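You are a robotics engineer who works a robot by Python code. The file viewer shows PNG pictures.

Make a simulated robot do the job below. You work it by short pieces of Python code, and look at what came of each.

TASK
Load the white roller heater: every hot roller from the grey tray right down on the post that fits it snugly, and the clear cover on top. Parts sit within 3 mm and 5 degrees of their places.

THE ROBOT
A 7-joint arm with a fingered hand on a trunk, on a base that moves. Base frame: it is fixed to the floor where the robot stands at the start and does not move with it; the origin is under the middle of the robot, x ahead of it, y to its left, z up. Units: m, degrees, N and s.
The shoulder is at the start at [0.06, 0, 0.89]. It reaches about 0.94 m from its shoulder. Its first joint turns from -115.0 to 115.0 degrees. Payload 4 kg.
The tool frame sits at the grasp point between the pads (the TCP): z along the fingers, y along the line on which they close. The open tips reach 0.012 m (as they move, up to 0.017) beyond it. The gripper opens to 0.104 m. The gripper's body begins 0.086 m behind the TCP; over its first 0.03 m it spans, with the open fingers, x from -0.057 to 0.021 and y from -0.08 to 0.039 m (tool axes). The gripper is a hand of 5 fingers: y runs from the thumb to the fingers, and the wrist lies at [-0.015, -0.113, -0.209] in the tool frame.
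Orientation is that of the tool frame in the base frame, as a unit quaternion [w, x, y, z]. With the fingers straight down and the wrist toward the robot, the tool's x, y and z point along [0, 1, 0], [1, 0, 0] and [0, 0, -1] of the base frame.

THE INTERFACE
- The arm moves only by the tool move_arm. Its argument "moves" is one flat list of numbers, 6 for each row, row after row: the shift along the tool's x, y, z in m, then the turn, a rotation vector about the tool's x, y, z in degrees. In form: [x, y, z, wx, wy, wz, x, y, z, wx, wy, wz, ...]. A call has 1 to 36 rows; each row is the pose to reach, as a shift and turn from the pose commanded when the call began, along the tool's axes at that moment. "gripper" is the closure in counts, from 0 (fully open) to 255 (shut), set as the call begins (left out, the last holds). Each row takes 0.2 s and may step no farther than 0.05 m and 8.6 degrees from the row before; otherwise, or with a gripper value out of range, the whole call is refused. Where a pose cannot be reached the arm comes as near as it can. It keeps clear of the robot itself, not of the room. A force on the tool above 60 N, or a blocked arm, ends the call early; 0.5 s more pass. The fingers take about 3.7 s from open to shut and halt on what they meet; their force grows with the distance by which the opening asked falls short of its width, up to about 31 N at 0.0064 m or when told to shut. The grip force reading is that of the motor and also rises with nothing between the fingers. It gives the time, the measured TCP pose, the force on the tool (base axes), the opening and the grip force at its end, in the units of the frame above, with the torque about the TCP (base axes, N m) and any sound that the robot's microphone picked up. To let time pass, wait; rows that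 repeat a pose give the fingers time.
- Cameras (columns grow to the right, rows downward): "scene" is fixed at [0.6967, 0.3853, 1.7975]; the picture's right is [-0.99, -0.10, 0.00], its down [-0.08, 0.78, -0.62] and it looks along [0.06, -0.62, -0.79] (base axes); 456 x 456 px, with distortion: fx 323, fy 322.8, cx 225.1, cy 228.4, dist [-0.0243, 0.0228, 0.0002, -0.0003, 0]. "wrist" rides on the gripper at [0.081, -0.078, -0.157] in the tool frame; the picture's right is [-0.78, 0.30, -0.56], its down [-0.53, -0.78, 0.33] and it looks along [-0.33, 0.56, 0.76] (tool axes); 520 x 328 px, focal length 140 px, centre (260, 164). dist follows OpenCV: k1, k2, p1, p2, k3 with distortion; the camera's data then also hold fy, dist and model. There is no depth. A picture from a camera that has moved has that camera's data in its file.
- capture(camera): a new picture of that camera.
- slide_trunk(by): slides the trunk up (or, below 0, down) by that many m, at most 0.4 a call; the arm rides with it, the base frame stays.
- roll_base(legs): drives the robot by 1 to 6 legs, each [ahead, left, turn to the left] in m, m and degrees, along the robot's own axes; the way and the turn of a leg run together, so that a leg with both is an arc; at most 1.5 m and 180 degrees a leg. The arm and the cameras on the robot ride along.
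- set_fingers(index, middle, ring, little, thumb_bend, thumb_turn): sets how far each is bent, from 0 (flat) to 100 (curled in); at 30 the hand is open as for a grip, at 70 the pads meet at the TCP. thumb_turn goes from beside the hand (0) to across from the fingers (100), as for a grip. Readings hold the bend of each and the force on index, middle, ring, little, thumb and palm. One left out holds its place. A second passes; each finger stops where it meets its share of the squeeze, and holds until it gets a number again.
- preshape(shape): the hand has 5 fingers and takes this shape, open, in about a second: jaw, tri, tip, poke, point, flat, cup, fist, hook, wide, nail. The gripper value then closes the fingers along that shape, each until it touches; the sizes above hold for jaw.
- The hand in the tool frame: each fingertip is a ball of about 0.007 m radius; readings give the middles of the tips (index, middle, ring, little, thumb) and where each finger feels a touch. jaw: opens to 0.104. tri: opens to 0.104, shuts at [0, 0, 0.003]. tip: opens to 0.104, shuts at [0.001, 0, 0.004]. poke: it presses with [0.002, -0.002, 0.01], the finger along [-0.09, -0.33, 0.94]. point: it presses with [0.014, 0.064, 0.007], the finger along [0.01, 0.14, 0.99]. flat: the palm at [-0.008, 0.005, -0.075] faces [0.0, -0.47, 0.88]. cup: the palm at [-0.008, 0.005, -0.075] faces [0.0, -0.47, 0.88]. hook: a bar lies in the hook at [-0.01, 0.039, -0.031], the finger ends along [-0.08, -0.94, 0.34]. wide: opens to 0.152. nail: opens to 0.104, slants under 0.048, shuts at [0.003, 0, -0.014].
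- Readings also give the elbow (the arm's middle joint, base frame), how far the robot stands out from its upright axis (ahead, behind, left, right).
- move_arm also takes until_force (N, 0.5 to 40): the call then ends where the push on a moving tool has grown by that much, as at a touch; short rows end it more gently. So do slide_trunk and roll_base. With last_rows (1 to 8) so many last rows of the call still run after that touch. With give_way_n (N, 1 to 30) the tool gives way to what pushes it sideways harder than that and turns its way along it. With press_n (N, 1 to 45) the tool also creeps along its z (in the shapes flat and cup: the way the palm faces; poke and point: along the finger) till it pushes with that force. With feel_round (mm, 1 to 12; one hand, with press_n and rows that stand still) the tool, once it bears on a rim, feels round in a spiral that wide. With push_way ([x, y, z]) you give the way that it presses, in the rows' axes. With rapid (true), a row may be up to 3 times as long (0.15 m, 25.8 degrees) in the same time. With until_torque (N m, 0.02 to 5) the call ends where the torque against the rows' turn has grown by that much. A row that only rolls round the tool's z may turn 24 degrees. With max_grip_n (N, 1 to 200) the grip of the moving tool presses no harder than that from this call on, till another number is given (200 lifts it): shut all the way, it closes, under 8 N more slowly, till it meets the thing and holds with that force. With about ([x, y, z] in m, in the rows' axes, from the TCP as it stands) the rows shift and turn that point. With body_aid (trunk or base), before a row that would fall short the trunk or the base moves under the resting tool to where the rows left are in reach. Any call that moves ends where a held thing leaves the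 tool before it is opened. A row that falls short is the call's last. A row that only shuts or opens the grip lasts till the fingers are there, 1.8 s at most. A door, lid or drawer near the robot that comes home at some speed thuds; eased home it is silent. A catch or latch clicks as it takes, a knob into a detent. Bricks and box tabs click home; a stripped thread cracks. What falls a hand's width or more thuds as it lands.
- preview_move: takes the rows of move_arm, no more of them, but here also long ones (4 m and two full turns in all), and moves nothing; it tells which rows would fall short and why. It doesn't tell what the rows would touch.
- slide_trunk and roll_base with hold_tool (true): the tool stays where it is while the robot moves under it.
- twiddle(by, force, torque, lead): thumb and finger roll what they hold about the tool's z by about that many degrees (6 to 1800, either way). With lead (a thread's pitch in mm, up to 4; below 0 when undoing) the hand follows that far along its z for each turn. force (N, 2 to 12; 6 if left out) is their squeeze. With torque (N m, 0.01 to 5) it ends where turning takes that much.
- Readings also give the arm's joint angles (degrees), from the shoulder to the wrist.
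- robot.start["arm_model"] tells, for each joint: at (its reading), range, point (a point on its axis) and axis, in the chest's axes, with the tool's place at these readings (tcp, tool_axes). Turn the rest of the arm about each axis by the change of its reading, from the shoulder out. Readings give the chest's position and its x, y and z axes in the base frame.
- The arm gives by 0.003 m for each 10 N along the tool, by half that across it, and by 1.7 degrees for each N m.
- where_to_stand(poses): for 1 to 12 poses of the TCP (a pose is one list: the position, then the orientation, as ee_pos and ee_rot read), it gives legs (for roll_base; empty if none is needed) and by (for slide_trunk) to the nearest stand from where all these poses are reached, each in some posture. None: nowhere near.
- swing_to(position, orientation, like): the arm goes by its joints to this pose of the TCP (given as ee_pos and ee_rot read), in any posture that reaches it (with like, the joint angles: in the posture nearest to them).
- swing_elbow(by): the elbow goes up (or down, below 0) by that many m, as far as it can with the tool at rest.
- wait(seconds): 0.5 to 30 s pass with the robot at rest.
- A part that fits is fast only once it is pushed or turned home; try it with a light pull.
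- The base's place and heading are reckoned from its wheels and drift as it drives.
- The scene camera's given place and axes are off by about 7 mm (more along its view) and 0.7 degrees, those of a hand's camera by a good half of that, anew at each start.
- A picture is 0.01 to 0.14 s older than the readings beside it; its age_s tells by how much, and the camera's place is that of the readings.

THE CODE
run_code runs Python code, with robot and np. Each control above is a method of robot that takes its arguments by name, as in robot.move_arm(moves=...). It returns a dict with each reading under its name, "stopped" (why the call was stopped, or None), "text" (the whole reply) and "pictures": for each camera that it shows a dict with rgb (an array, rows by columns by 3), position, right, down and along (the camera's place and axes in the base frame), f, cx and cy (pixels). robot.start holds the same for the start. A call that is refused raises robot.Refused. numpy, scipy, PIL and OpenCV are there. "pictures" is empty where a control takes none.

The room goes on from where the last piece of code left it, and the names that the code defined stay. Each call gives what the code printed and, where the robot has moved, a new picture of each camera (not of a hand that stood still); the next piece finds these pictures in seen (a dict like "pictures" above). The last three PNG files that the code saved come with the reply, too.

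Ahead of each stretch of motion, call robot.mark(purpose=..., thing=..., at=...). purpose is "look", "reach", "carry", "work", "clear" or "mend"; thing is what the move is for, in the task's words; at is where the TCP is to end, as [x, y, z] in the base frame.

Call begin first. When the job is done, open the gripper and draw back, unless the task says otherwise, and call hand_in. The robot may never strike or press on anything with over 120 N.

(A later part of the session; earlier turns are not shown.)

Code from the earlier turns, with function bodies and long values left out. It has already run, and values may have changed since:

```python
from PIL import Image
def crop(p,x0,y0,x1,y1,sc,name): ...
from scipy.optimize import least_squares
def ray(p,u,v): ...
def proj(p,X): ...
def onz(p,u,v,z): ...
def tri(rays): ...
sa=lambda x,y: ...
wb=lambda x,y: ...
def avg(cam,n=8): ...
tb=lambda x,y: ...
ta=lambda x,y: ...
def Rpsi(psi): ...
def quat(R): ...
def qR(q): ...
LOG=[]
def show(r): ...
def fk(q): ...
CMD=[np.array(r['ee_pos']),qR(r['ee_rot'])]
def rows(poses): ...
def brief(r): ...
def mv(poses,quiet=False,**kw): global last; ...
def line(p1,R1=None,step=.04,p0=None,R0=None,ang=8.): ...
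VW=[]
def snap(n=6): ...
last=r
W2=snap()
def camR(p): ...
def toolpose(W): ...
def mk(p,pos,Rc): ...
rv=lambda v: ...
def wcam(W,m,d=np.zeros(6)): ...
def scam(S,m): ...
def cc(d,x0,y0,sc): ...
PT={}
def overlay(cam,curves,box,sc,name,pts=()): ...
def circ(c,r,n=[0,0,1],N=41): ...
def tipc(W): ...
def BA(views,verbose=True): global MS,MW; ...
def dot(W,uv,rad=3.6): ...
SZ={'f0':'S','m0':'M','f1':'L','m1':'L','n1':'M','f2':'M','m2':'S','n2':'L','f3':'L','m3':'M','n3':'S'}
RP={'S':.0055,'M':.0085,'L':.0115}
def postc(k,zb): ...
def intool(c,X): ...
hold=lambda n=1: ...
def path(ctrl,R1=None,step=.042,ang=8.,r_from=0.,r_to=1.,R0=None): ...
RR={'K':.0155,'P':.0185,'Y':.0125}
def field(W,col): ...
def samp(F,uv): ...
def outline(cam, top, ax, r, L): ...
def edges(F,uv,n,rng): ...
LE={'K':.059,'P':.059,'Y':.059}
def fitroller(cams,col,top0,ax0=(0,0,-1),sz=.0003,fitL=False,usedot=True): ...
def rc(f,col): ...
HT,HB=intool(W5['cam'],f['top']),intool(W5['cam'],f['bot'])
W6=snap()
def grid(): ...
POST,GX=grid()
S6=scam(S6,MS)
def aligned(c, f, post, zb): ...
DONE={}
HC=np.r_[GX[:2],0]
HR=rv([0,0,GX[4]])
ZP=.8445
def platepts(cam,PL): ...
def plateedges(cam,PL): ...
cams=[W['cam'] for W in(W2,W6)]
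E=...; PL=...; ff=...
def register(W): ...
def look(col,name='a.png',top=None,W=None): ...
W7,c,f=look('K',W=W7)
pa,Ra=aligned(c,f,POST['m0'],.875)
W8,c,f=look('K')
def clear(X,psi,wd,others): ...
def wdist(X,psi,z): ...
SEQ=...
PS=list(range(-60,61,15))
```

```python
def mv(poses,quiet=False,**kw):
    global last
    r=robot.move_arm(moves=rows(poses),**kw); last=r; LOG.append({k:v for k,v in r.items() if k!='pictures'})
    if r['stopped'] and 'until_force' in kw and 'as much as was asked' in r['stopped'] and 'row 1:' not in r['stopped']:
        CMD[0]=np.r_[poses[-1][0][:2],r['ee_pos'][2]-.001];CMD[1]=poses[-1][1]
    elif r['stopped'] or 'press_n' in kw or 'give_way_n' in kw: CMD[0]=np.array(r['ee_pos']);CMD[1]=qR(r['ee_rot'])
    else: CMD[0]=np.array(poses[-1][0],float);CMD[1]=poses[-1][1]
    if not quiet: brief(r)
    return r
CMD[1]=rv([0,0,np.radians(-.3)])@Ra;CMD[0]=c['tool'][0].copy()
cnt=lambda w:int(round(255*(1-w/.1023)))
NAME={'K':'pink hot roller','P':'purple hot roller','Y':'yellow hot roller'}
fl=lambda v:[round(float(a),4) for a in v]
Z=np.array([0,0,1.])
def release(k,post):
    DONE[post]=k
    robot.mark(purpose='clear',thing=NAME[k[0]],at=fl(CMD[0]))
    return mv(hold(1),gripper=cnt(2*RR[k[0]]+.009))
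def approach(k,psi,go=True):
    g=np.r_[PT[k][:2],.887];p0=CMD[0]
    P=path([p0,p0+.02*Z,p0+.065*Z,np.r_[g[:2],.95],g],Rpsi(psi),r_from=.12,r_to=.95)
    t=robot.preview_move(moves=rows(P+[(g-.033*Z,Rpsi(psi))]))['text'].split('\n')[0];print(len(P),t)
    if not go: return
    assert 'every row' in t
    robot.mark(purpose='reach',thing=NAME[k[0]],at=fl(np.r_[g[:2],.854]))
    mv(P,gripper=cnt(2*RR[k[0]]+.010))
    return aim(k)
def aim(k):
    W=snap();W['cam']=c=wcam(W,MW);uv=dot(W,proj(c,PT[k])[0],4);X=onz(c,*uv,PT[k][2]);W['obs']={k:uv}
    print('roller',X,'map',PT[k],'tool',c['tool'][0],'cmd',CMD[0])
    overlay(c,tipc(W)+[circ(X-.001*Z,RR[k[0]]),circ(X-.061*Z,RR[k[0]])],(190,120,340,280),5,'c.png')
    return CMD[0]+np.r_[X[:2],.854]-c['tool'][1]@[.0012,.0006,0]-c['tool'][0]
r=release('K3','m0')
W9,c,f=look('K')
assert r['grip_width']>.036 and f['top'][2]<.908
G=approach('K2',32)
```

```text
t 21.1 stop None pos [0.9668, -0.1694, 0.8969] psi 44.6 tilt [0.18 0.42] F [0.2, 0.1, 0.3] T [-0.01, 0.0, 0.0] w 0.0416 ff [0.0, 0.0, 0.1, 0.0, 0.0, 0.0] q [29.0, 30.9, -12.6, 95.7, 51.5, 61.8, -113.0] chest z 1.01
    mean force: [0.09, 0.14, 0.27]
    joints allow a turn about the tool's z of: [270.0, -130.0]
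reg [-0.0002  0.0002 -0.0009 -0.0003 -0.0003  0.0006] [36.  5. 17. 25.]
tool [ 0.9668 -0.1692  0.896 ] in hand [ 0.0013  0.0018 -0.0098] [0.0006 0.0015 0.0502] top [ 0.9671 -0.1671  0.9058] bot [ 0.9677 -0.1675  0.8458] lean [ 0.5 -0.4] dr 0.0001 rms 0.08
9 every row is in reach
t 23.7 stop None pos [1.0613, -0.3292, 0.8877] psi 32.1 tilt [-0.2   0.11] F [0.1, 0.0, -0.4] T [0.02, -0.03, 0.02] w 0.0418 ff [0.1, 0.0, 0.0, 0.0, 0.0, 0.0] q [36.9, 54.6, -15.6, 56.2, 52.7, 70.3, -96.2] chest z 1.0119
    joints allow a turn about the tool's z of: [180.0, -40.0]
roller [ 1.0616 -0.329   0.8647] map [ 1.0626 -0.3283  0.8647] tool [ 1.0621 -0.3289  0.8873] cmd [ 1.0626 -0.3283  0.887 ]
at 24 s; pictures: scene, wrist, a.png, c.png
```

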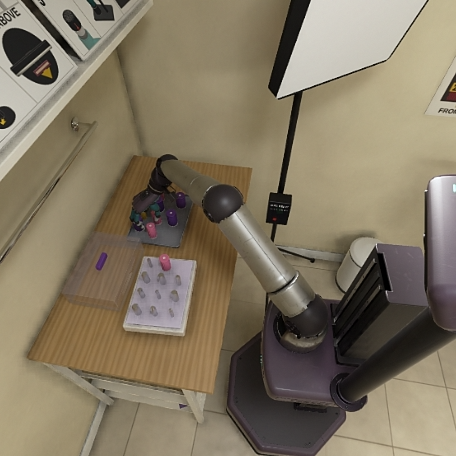

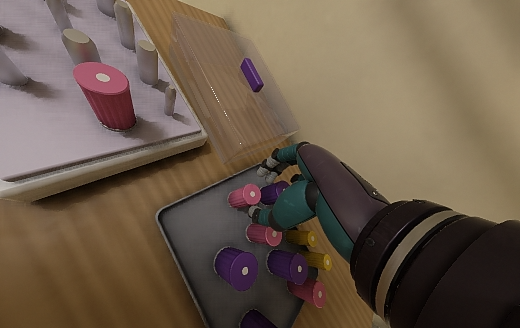

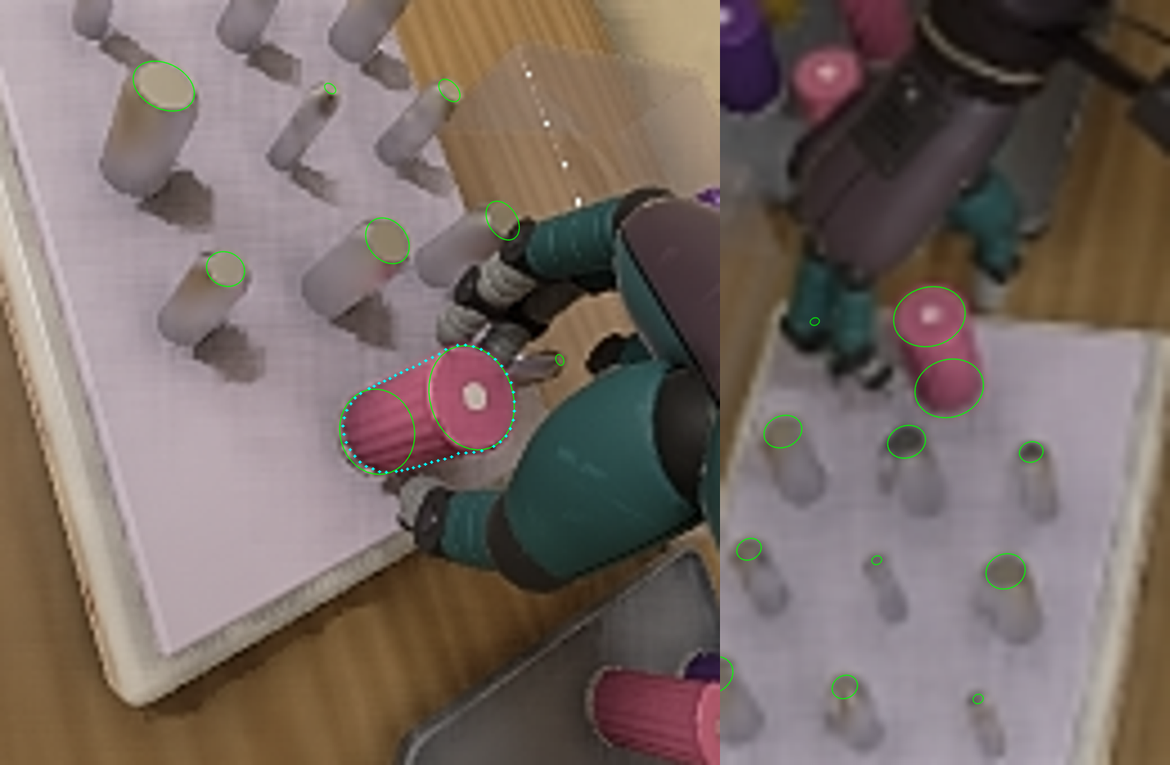

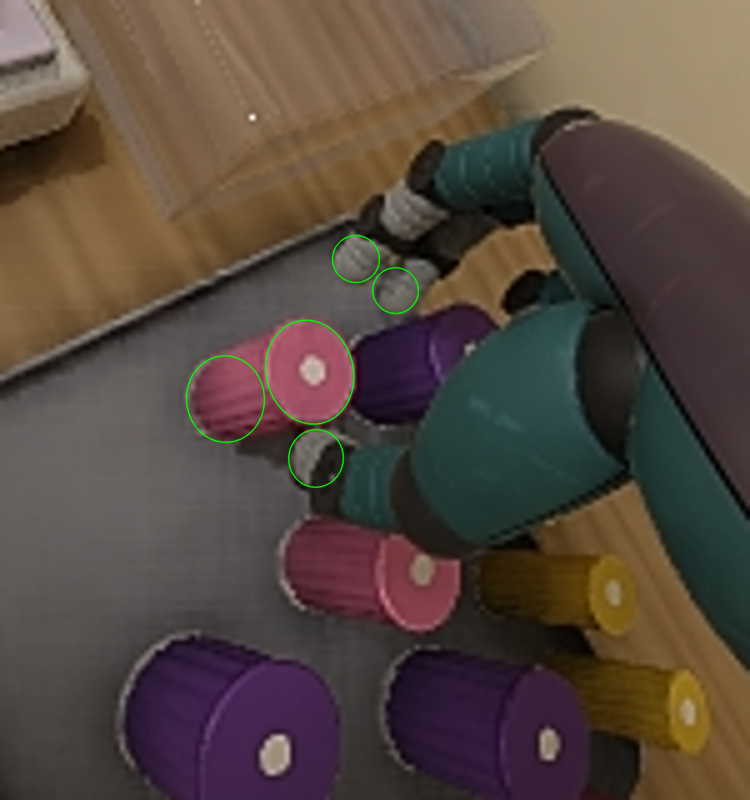

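```python
c=VW[-1]['cam'];overlay(c,[circ(np.r_[POST['m0'][:2],.9055],.0155),circ(np.r_[POST['m0'][:2],.8455],.0155)],(50,20,210,170),6,'b.png')
def grasp(k,G):
    global HT,HB
    mv(line(G,step=.017),quiet=True);assert not last['stopped']
    r=mv(hold(1),gripper=255,max_grip_n=12)
    W=snap();W['cam']=c=wcam(W,MW);f=fitroller([c],k[0],np.r_[(c['tool'][0]+c['tool'][1]@[.0015,.0013,0])[:2],.8632])
    HT,HB=intool(c,f['top']),intool(c,f['bot']);print('held',HT,HB,'rms %.2f'%f['rms'])
    overlay(c,rc(f,k[0]),(190,120,340,280),5,'c.png',f['E'][0][0][f['E'][0][2]>0])
    ff=r['finger forces'];assert min(ff[0],ff[1])>1.5 and ff[4]>5 and np.linalg.norm(HB[:2])<.007
def gap(P,k):
    obs=[(PT[j][:2],RR[j[0]],.865) for j,_ in SEQ if j!=k and j not in DONE.values()]+[(POST[q][:2],RR[DONE[q][0]],.907) if q in DONE else (POST[q][:2],RP[SZ[q]],.894) for q in SZ]
    pts=np.array([CMD[0]]+[p for p,_ in P]);D=np.concatenate([np.linspace(a,b,8) for a,b in zip(pts[:-1],pts[1:])]);m=1
    for p in D:
        for o,ro,zt in obs: m=min(m,max(np.linalg.norm(p[:2]-o)-ro-RR[k[0]],p[2]-.051-zt))
        m=min(m,max(1.065-p[0]-RR[k[0]],-.275-p[1]-RR[k[0]],p[2]-.051-.895))
    return m
def carry(k,post,psi=45,up=.16):
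    hov=POST[post]+.010*Z-Rpsi(psi)@HB;p0=CMD[0]
    P=path([p0,p0+.03*Z,p0+up*Z+.12*np.r_[hov[:2]-p0[:2],0],hov+.045*Z,hov],Rpsi(psi),r_from=.12,r_to=.92)
    t=robot.preview_move(moves=rows(P))['text'].split('\n')[0];g=gap(P,k);print(len(P),t,'gap',g)
    assert 'every row' in t and g>.007
    robot.mark(purpose='carry',thing=NAME[k[0]],at=fl(np.r_[hov[:2],.896]))
    mv(P);assert not last['stopped']
    W,c,f=look(k[0]);print('post',POST[post]);return W,c,f
grasp('K2',G)
W,c,f=carry('K2','n1')
```

```text
t 26.5 stop None pos [1.0636, -0.3308, 0.8542] psi 32.1 tilt [-0.2   0.11] F [-0.3, 0.3, -0.1] T [0.02, 0.03, 0.02] w 0.0211 ff [5.3, 4.2, 0.0, 0.1, 9.6, 0.0] q [37.5, 57.2, -14.4, 56.9, 53.3, 67.7, -98.6] chest z 1.0119
    mean force: [-0.1, 0.08, 0.25]
    touch: [[0.0078, 0.0152, 0.0039], [-0.0055, 0.0124, 0.0035], -, -, [-0.0001, -0.0145, 0.0033]]
    joints allow a turn about the tool's z of: [190.0, -40.0]
held [ 0.0027  0.0005 -0.0096] [0.0017 0.0001 0.0504] rms 0.08
11 every row is in reach gap 0.009280328463212473
t 29.9 stop None pos [0.9135, -0.1151, 0.9546] psi 45.1 tilt [0.04 0.11] F [0.0, -0.2, -0.3] T [-0.03, -0.01, -0.01] w 0.0218 ff [6.3, 5.2, 0.0, 0.0, 11.8, 0.0] q [26.2, 14.8, -12.4, 107.5, 46.5, 62.4, -107.2] chest z 1.0114
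    touch: [[0.0075, 0.0148, 0.0041], [-0.006, 0.0118, 0.0041], -, -, [0.0, -0.0139, 0.0038]]
    joints allow a turn about the tool's z of: [50.0, -140.0]
reg [-0.0008 -0.0008 -0.0025 -0.0003 -0.0001  0.0001] [36.  3.  9. 28.]
tool [ 0.9127 -0.115   0.9519] in hand [ 0.0024  0.0008 -0.0097] [0.0015 0.0007 0.0503] top [ 0.9116 -0.1127  0.9616] bot [ 0.9121 -0.1134  0.9016] lean [ 0.5 -0.7] dr 0.0001 rms 0.08
post [ 0.9124 -0.1119  0.8939]
at 30 s; pictures: scene, wrist, b.png, c.png, a.png
```

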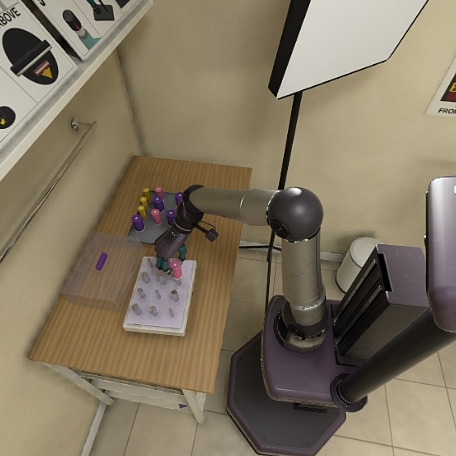

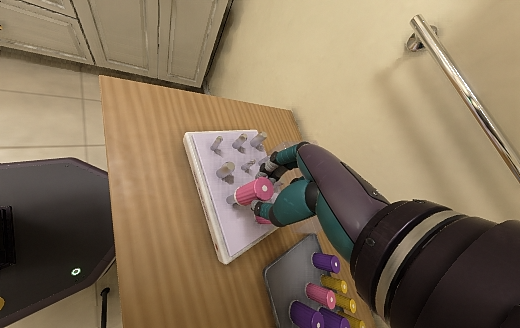

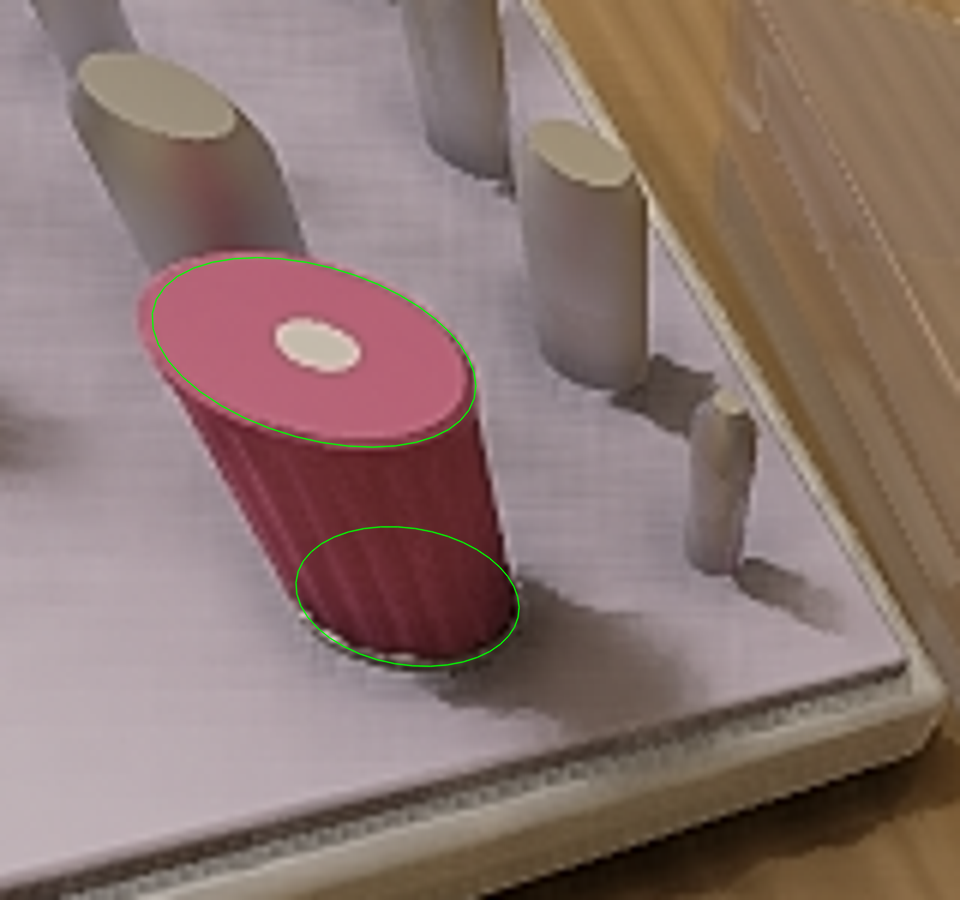

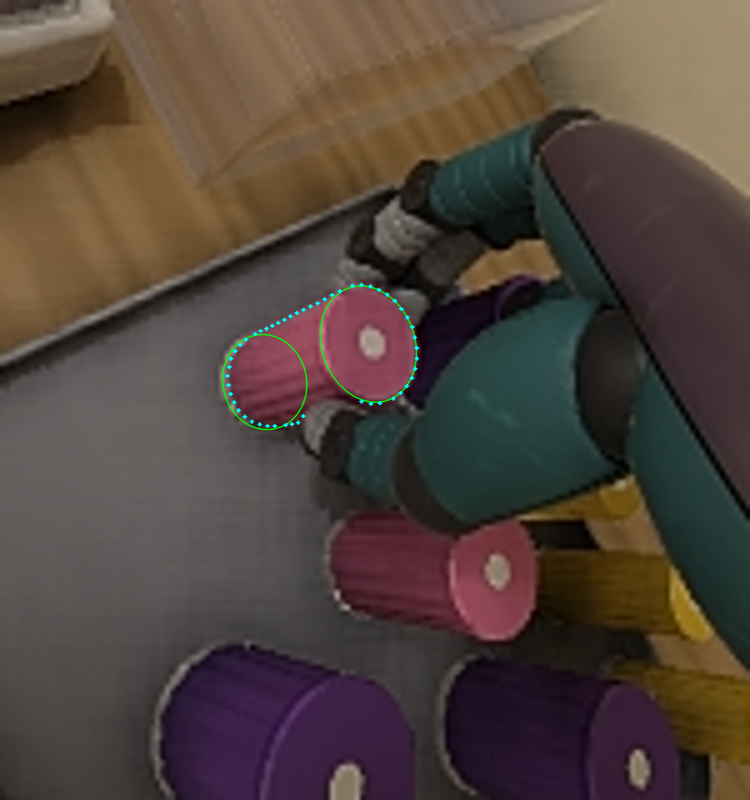

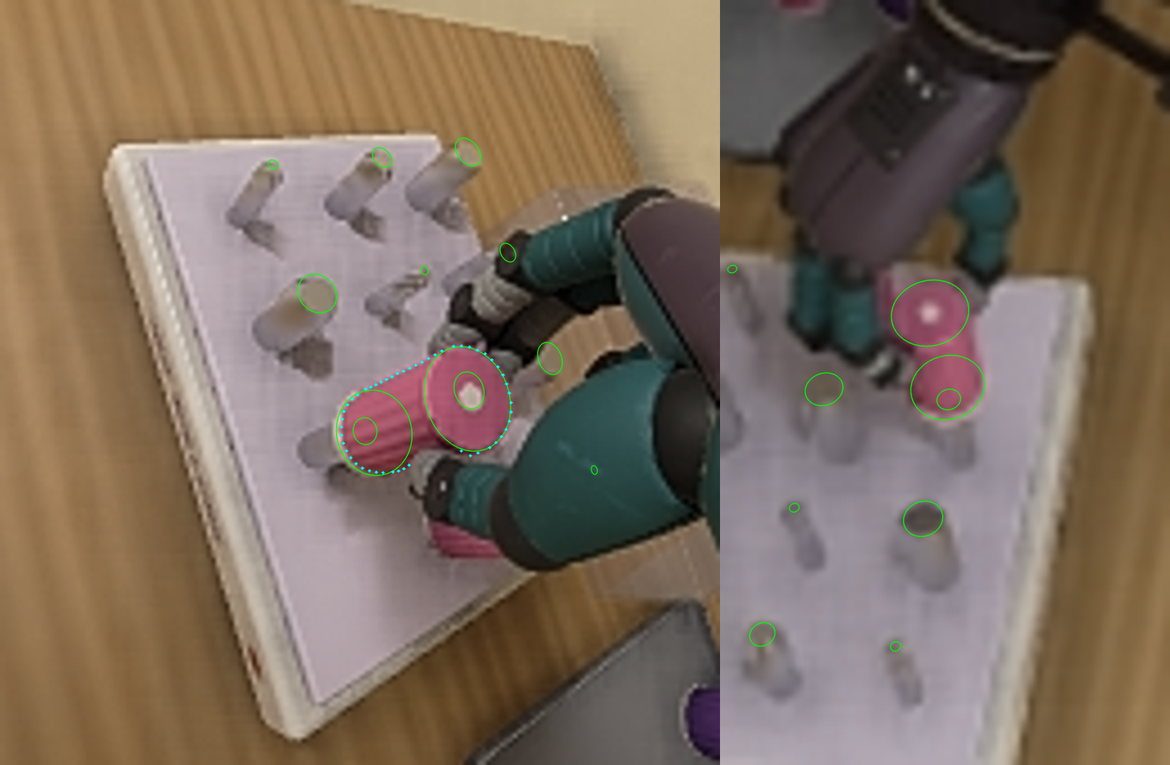

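```python
def register(W):
    d=np.zeros(6)
    for it in range(2):
        e,n,w=plateedges(wcam(W,MW,d),PL)
        d=least_squares(lambda d:np.r_[d[:3]/[.0006,.0006,.0003],d[3:]/.0007,((platepts(wcam(W,MW,d),PL)[0]-e)*n).sum(1)*w/1.0],d,x_scale=.001).x
    W['d']=d;W['cam']=wcam(W,MW,d);print('reg',d[:3],w.reshape(4,-1).sum(1));return W['cam']
def sdot(W,f):
    S=W['scene'];X=f['top']+.001*Z;return onz(S,*dot(S,proj(S,X)[0],2.4),X[2])-X
W,c,f=look('K',W=W);print('scene says',sdot(W,f))
def insert(k,post,c,f,gain=.6):
    g=dict(f);a=np.r_[f['ax'][:2]*gain,-1];g['ax']=a/np.linalg.norm(a)
    pa,Ra=aligned(c,g,POST[post],.899)
    r=mv([(pa,Ra)]+line(pa-.058*Z,Ra,.00501,pa,Ra),until_force=4)
    return look(k[0],'b.png')
assert np.linalg.norm(sdot(W,f))<.002
W,c,f=insert('K2','n1',c,f)
```

```text
reg [-0.0011 -0.0009 -0.0004] [36.  4.  9. 30.]
tool [ 0.9123 -0.1151  0.954 ] in hand [ 0.0024  0.0008 -0.0097] [0.0015 0.0006 0.0503] top [ 0.9112 -0.1128  0.9636] bot [ 0.9117 -0.1135  0.9036] lean [ 0.5 -0.7] dr 0.0001 rms 0.08
scene says [-0.0005  0.0019  0.    ]
Traceback (most recent call last):
  File "code23", line 16, in <module>
    assert np.linalg.norm(sdot(W,f))<.002
           ^^^^^^^^^^^^^^^^^^^^^^^^^^^^^^
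AssertionError
at 30 s; pictures: a.png
```

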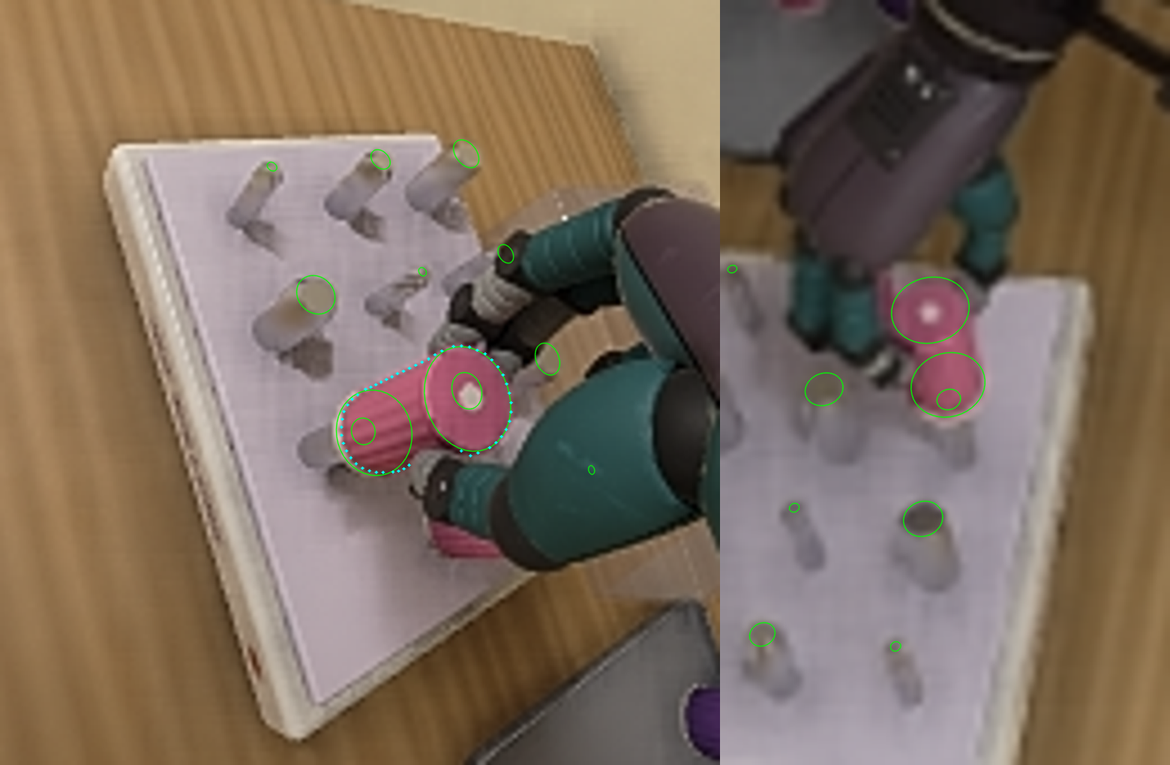

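```python
W6['scene']=S6
for V in (W6,W7,W8,W9):
    V2=dict(V);c2=register(V2);f2=fitroller([c2],'K',c2['tool'][0]+c2['tool'][1]@[.0015,.0015,-.0098]);print(f2['top'],sdot(V2,f2))
overlay(c,[circ(POST[k],RP[SZ[k]]-.0042) for k in SZ]+[circ(np.r_[POST[k][:2],.8455],RP[SZ[k]]-.001) for k in SZ],(180,120,290,240),12,'a.png')
```

```text
reg [-0.0005 -0.0006 -0.0004] [36.  6. 18. 25.]
[ 0.9632 -0.1645  0.9623] [-0.0006  0.0009 -0.    ]
reg [-0.0012 -0.0004 -0.0002] [36.  7. 19. 27.]
[ 0.9678 -0.1697  0.9401] [-0.0006  0.0007  0.    ]
reg [-0.0003  0.0001 -0.0003] [36.  7. 18. 25.]
[ 0.9669 -0.1673  0.9066] [-0.0008  0.0004  0.    ]
reg [-0.0003  0.0001 -0.0003] [36.  5. 17. 26.]
[ 0.967  -0.1673  0.9065] [-0.0009  0.0003  0.    ]
at 30 s; pictures: a.png
```

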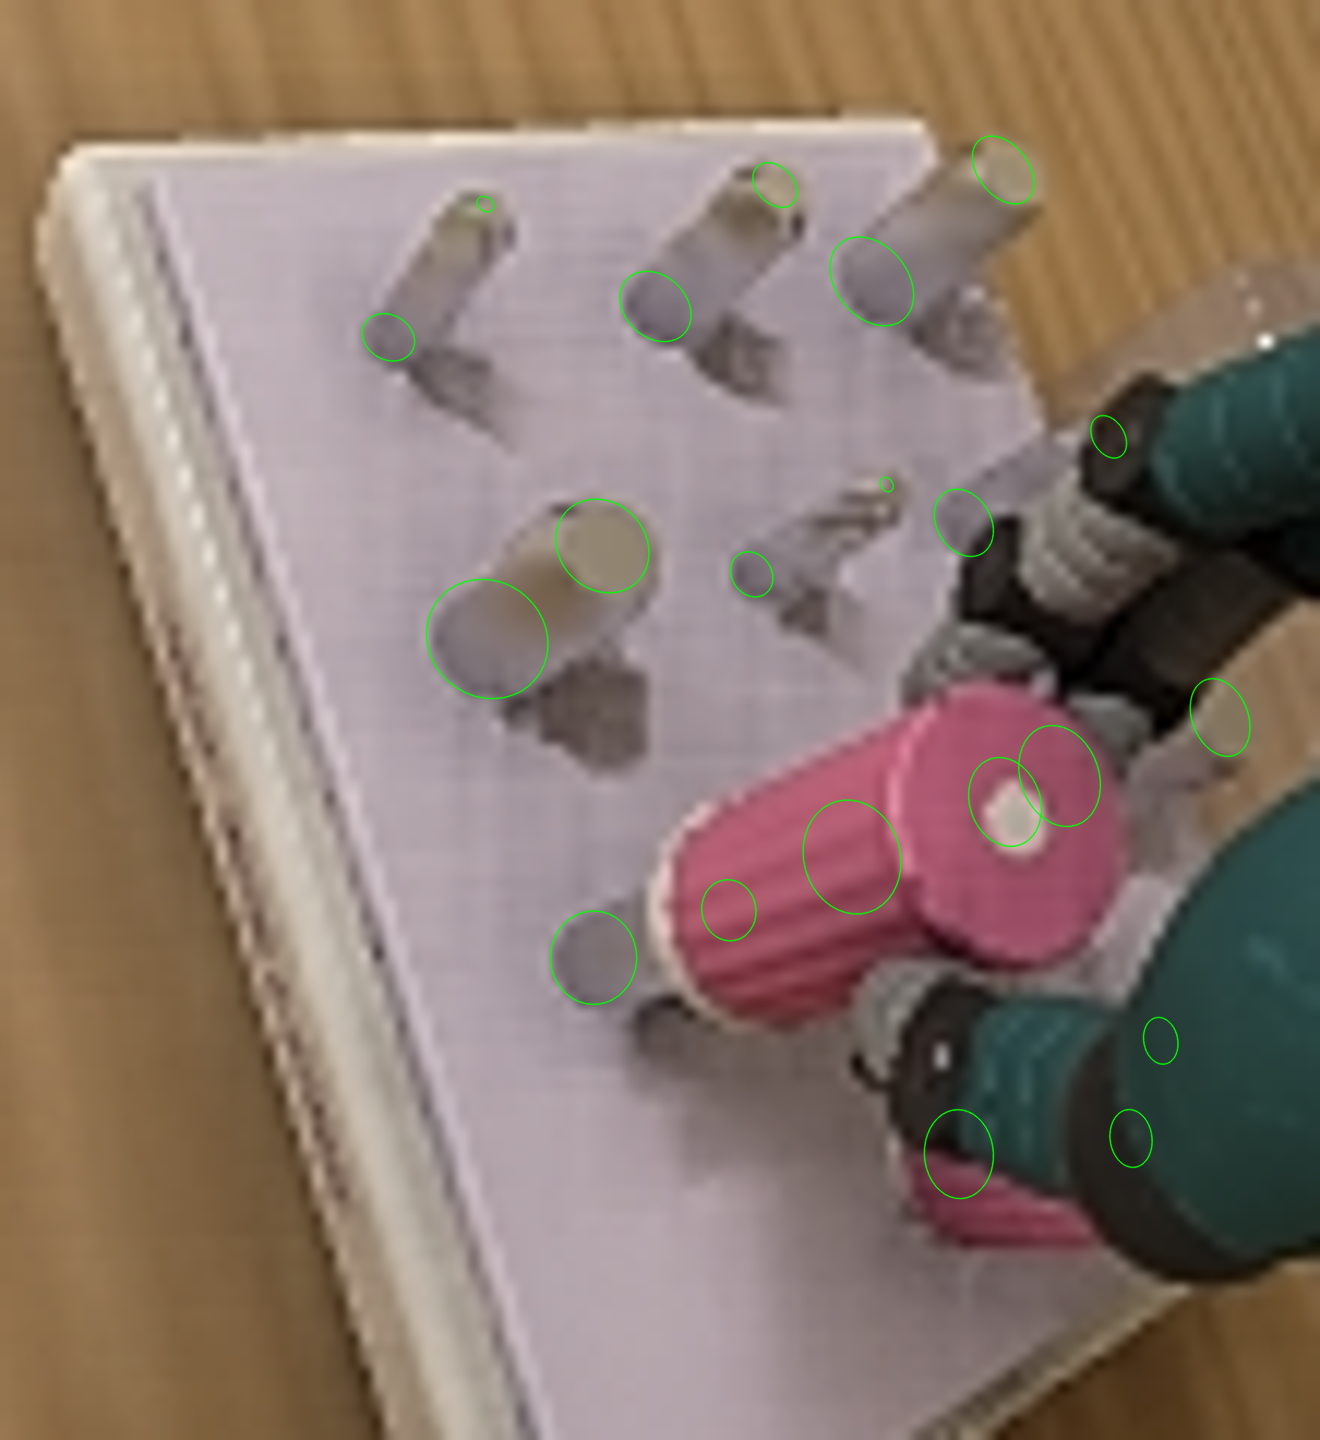

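```python
def blend(W,f):
    d=sdot(W,f)-[-.0007,.0006,0];print('scene diff',d);g=dict(f)
    if np.linalg.norm(d)<.0025: g['bot']=f['bot']+.3*d
    return g
W,c,f=insert('K2','n1',c,blend(W,f))
```

```text
scene diff [0.0002 0.0013 0.    ]
t 33.2 stop stopped in row 13: the force on the tool changed by as much as was asked; the commanded pose now lies on the row's line, as far along as the tool got pos [0.9148, -0.1147, 0.8984] psi 45.2 tilt [-0.61  0.62] F [-0.8, -0.3, 0.5] T [-0.01, 0.02, -0.04] w 0.0219 ff [6.5, 5.3, 0.0, 0.1, 12.8, 0.0] q [25.9, 21.2, -12.9, 110.4, 51.7, 57.4, -114.9] chest z 1.011
    touch: [[0.0077, 0.0151, 0.0033], [-0.0065, 0.0118, 0.0041], -, -, [0.0003, -0.0152, 0.0027]]
    joints allow a turn about the tool's z of: [60.0, -150.0]
    stopped in row 13: the force on the tool changed by as much as was asked; the commanded pose now lies on the row's line, as far along as the tool got
reg [-0.001  -0.0003 -0.0004] [35.  6.  7. 22.]
tool [ 0.9136 -0.1143  0.8976] in hand [ 0.0023  0.0007 -0.0097] [0.001  0.0009 0.0503] top [ 0.9126 -0.1123  0.9073] bot [ 0.9131 -0.1125  0.8473] lean [ 0.5 -0.2] dr 0.0001 rms 0.09
at 33 s; pictures: scene, wrist, b.png
```

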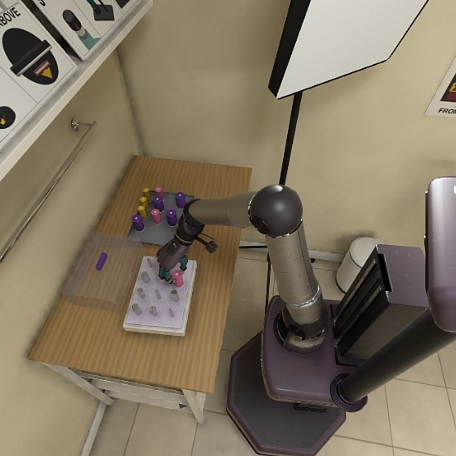

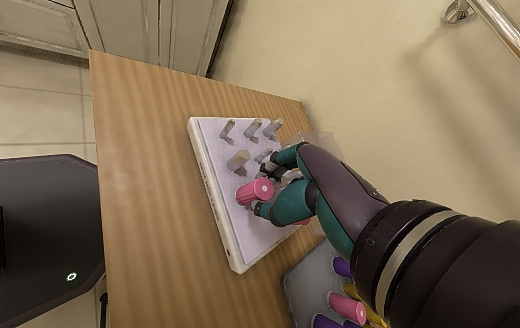

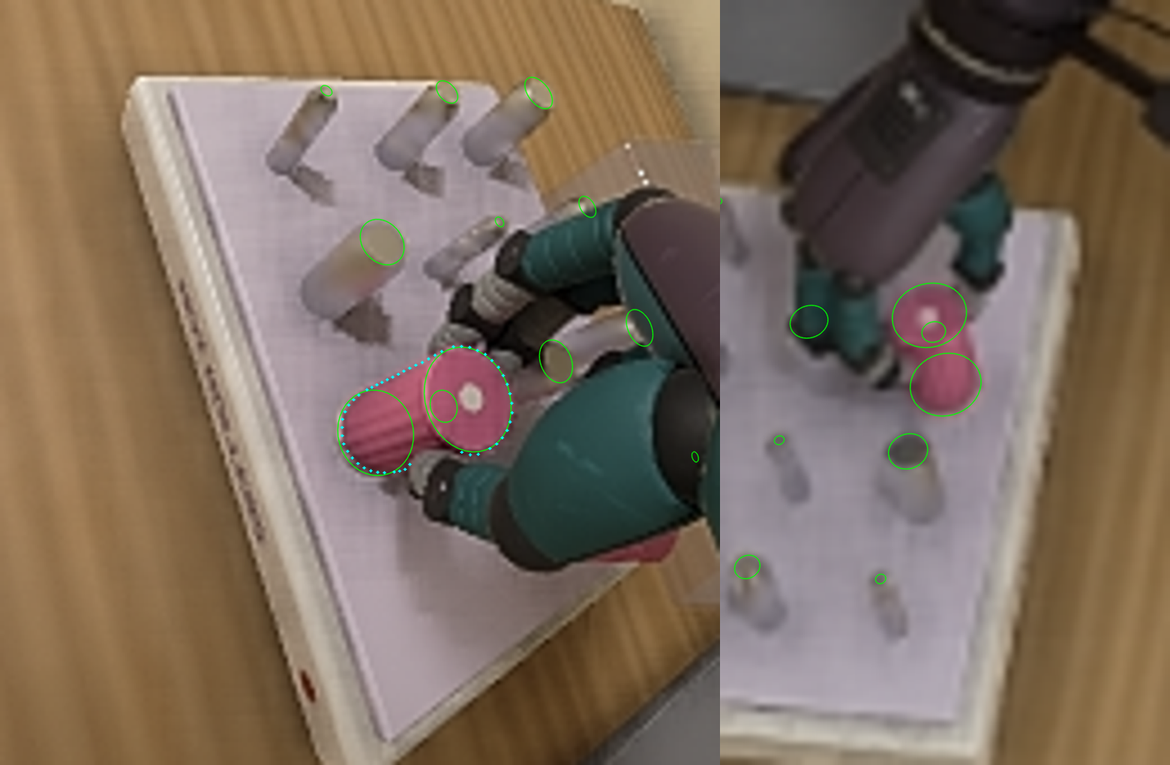

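```python
r=release('K2','n1');assert r['grip_width']>.036
G=approach('P2',48)
```

```text
t 34.5 stop None pos [0.9149, -0.1147, 0.8982] psi 45.2 tilt [-0.61  0.62] F [0.1, 1.0, -0.6] T [-0.01, 0.03, -0.01] w 0.0405 ff [0.0, 0.0, 0.1, 0.1, 0.0, 0.0] q [25.9, 21.2, -12.8, 110.4, 51.7, 57.3, -114.9] chest z 1.0111
    mean force: [-0.12, -0.04, 0.16]
    joints allow a turn about the tool's z of: [60.0, -150.0]
11 every row is in reach
t 37.6 stop None pos [1.0012, -0.3986, 0.8874] psi 47.9 tilt [-0.15 -0.07] F [-0.4, -0.1, -0.1] T [0.02, 0.02, 0.0] w 0.0467 ff [0.0, 0.1, 0.1, 0.1, 0.0, 0.1] q [47.4, 63.3, -14.4, 39.5, 48.6, 89.1, -108.5] chest z 1.0109
    joints allow a turn about the tool's z of: [210.0, -20.0]
roller [ 0.9995 -0.3979  0.8647] map [ 0.9992 -0.3985  0.8647] tool [ 1.0008 -0.3981  0.8869] cmd [ 0.9992 -0.3985  0.887 ]
at 38 s; pictures: scene, wrist, c.png
```

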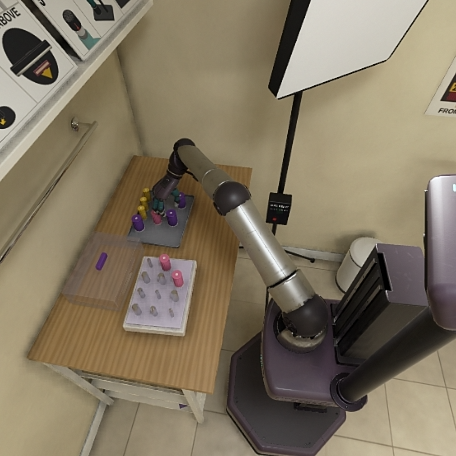

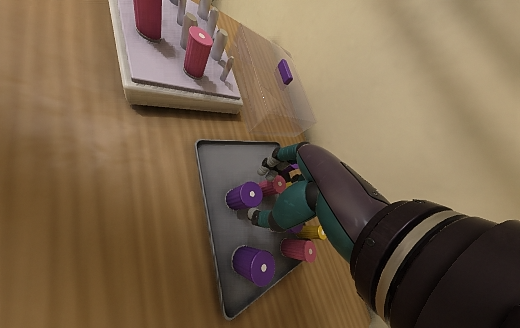

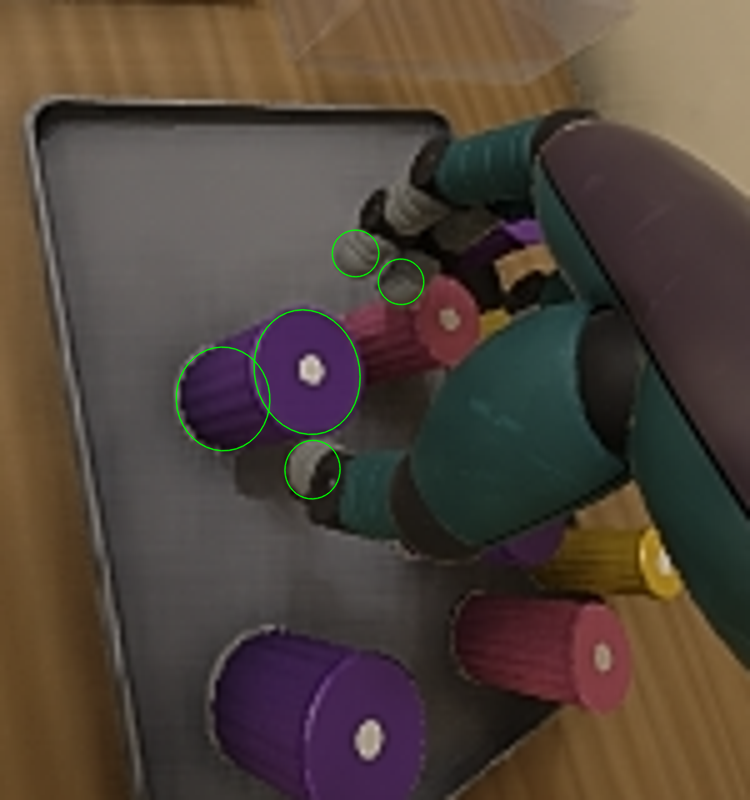

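```python
grasp('P2',G)
W,c,f=carry('P2','m1')
```

```text
t 40.3 stop None pos [0.9997, -0.4003, 0.8541] psi 47.9 tilt [-0.15 -0.07] F [-0.3, -1.1, -0.5] T [-0.02, -0.01, 0.01] w 0.0311 ff [3.8, 3.4, 0.1, 0.0, 7.8, 0.0] q [47.6, 65.1, -13.8, 41.4, 48.4, 86.2, -110.9] chest z 1.0109
    mean force: [0.06, 0.23, 0.22]
    touch: [[0.0095, 0.0193, 0.0046], [-0.0052, 0.0172, 0.0036], -, -, [0.0006, -0.018, 0.0031]]
    joints allow a turn about the tool's z of: [210.0, -20.0]
held [ 0.0006  0.0008 -0.0099] [-0.0018  0.0008  0.0501] rms 0.09
12 every row is in reach gap 0.008956649210403178
t 44.0 stop None pos [0.9648, -0.1114, 0.9532] psi 45.2 tilt [-0.17  0.19] F [0.6, -0.4, -0.9] T [-0.03, 0.01, 0.01] w 0.03 ff [4.3, 3.2, 0.1, 0.0, 7.1, 0.0] q [23.5, 21.0, -11.2, 99.5, 47.2, 61.6, -102.8] chest z 1.0104
    touch: [[0.0079, 0.0187, 0.0044], [-0.0055, 0.0168, 0.0041], -, -, [0.0008, -0.0183, 0.0026]]
    joints allow a turn about the tool's z of: [50.0, -130.0]
reg [-0.0013 -0.0004 -0.0007] [35.  4. 20. 31.]
tool [ 0.9636 -0.1122  0.9521] in hand [ 0.0008  0.001  -0.0099] [-0.0008  0.0013  0.05  ] top [ 0.9638 -0.111   0.9621] bot [ 0.965  -0.1118  0.9021] lean [ 1.1 -0.7] dr 0.0004 rms 0.10
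post [ 0.9661 -0.1113  0.8939]
at 44 s; pictures: scene, wrist, c.png, a.png
```

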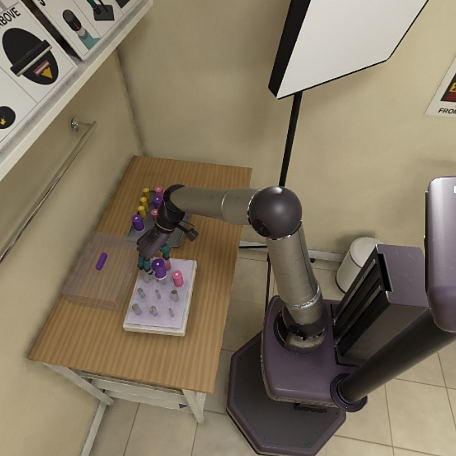

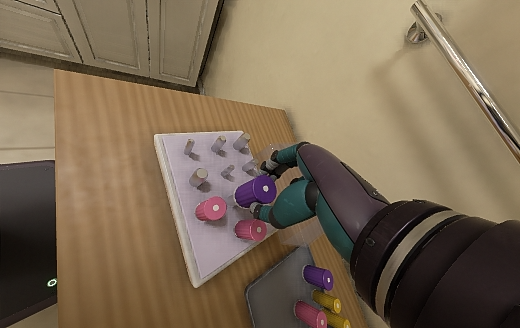

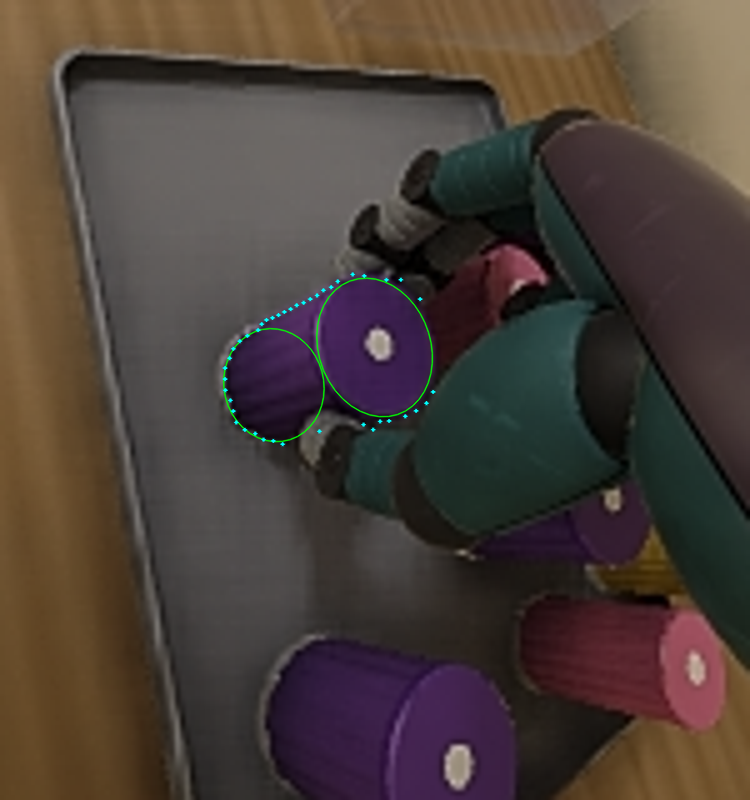

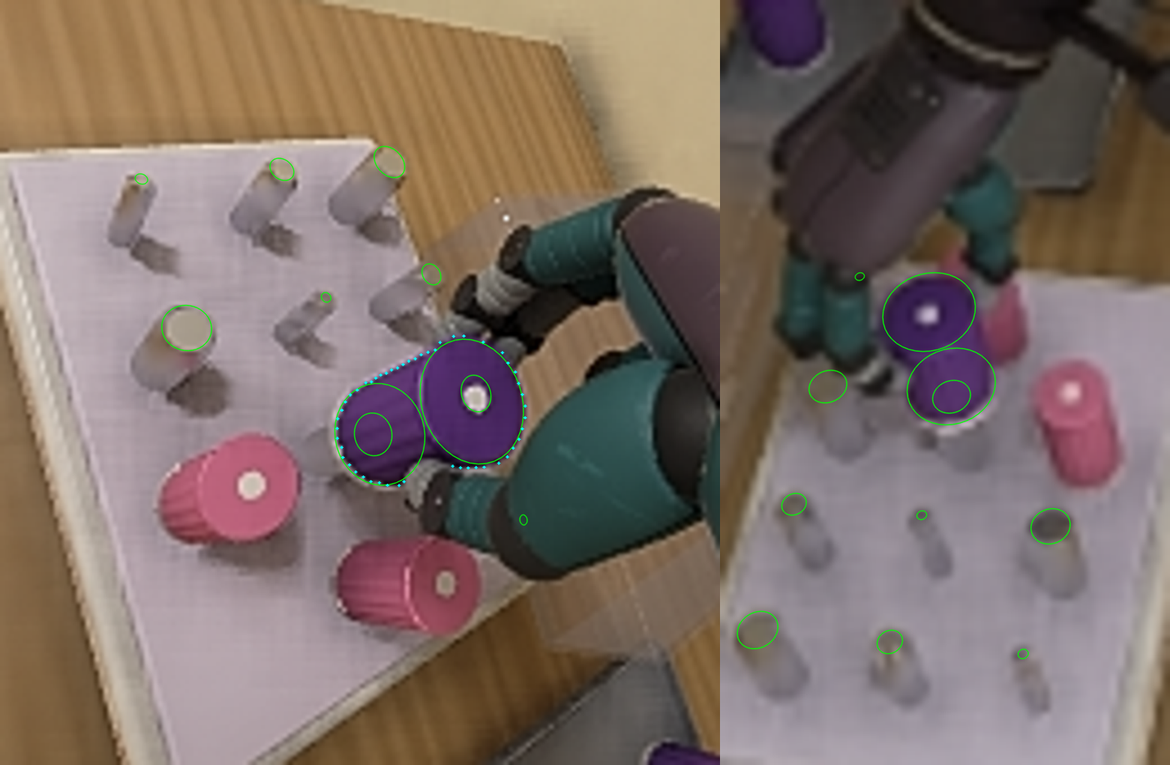

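```python
LE['P']=.057
f=fitroller([c],'P',f['top'])
W,c,f=insert('P2','m1',c,blend(W,f))
```

```text
scene diff [0.0004 0.0015 0.    ]
t 47.4 stop stopped in row 13: the force on the tool changed by as much as was asked; the commanded pose now lies on the row's line, as far along as the tool got pos [0.9666, -0.1127, 0.8978] psi 45.2 tilt [-1.02  0.54] F [0.2, 0.7, 1.0] T [-0.02, 0.01, 0.01] w 0.0307 ff [5.4, 3.5, 0.1, 0.0, 8.6, 0.0] q [23.2, 26.9, -11.6, 101.8, 51.8, 57.1, -109.4] chest z 1.0103
    touch: [[0.008, 0.0189, 0.0037], [-0.0052, 0.0167, 0.0043], -, -, [-0.0012, -0.0184, 0.0031]]
    joints allow a turn about the tool's z of: [260.0, -140.0]
    stopped in row 13: the force on the tool changed by as much as was asked; the commanded pose now lies on the row's line, as far along as the tool got
reg [ 0.0001 -0.0002 -0.0007] [36.  3. 19. 24.]
tool [ 0.9657 -0.1124  0.8966] in hand [ 0.0003  0.001  -0.0099] [-0.0015  0.0015  0.05  ] top [ 0.9664 -0.1116  0.9066] bot [ 0.9669 -0.112   0.8466] lean [ 0.5 -0.4] dr 0.0008 rms 0.04
at 47 s; pictures: scene, wrist, b.png
```

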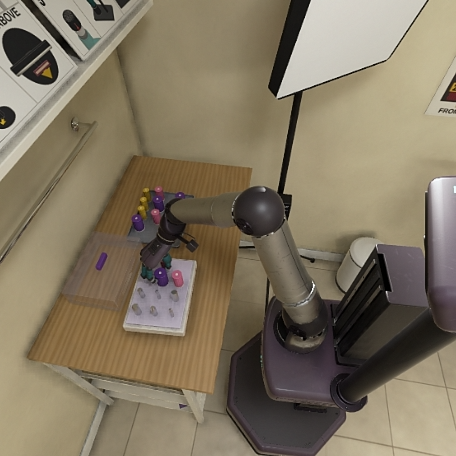

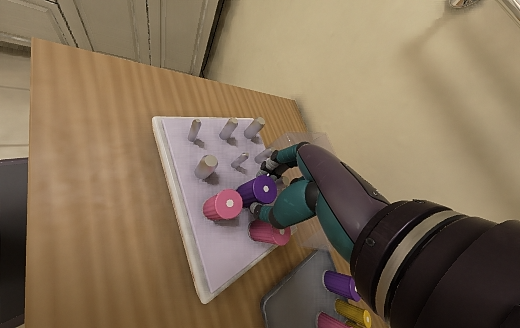

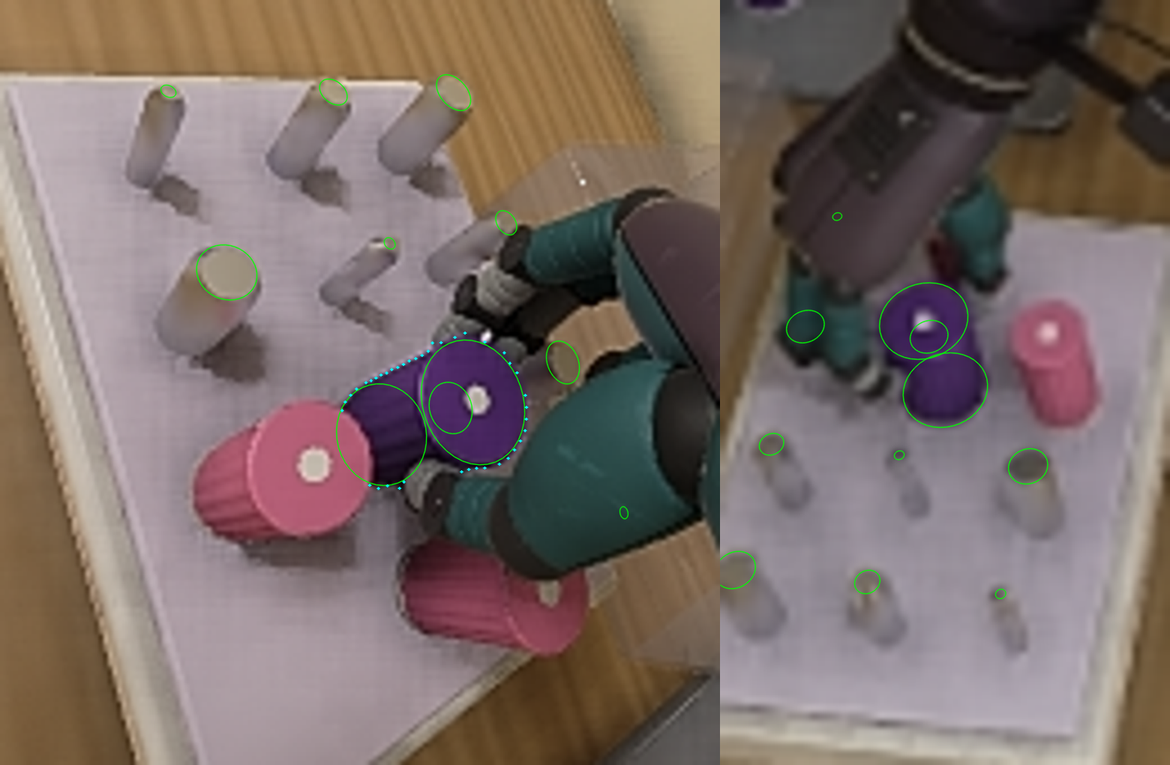

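```python
def seated(f,post):
    ok=f['top'][2]<.9085 and np.linalg.norm((f['top']-POST[post])[:2])<.002;print('seated',ok);return ok
def fetch(k,psi,post,**kw):
    G=approach(k,psi);assert not last['stopped'] and np.linalg.norm((G-CMD[0])[:2])<.0045,G-CMD[0]
    grasp(k,G);return carry(k,post,**kw)
assert seated(f,'m1')
r=release('P2','m1');assert r['grip_width']>.042
W,c,f=fetch('P0',5,'n2')
```

```text
seated True
t 48.9 stop None pos [0.9665, -0.1128, 0.8978] psi 45.2 tilt [-1.02  0.54] F [0.0, -0.6, 0.2] T [-0.02, 0.01, 0.0] w 0.0475 ff [0.0, 0.0, 0.0, 0.0, 0.0, 0.0] q [23.2, 26.8, -11.6, 101.8, 51.7, 57.1, -109.5] chest z 1.0104
    mean force: [0.07, 0.02, 0.2]
    joints allow a turn about the tool's z of: [260.0, -140.0]
13 every row is in reach
t 52.8 stop None pos [0.9859, -0.4921, 0.8888] psi 5.3 tilt [-0.01  0.16] F [-0.1, 0.5, -0.8] T [-0.01, -0.01, -0.02] w 0.0475 ff [0.0, 0.1, 0.0, 0.1, 0.0, 0.1] q [49.7, 60.4, -21.9, 46.1, 57.6, 67.6, -83.3] chest z 1.0093
    joints allow a turn about the tool's z of: [150.0, -20.0]
roller [ 0.9825 -0.4935  0.8647] map [ 0.9838 -0.4928  0.8647] tool [ 0.9858 -0.492   0.8881] cmd [ 0.9838 -0.4928  0.887 ]
Traceback (most recent call last):
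  File "code29", line 9, in <module>
    W,c,f=fetch('P0',5,'n2')
          ~~~~~^^^^^^^^^^^^^
  File "code29", line 5, in fetch
    G=approach(k,psi);assert not last['stopped'] and np.linalg.norm((G-CMD[0])[:2])<.0045,G-CMD[0]
                             ^^^^^^^^^^^^^^^^^^^^^^^^^^^^^^^^^^^^^^^^^^^^^^^^^^^^^^^^^^^^
AssertionError: [-0.0038 -0.0028 -0.0341]
at 53 s; pictures: scene, wrist, c.png
```

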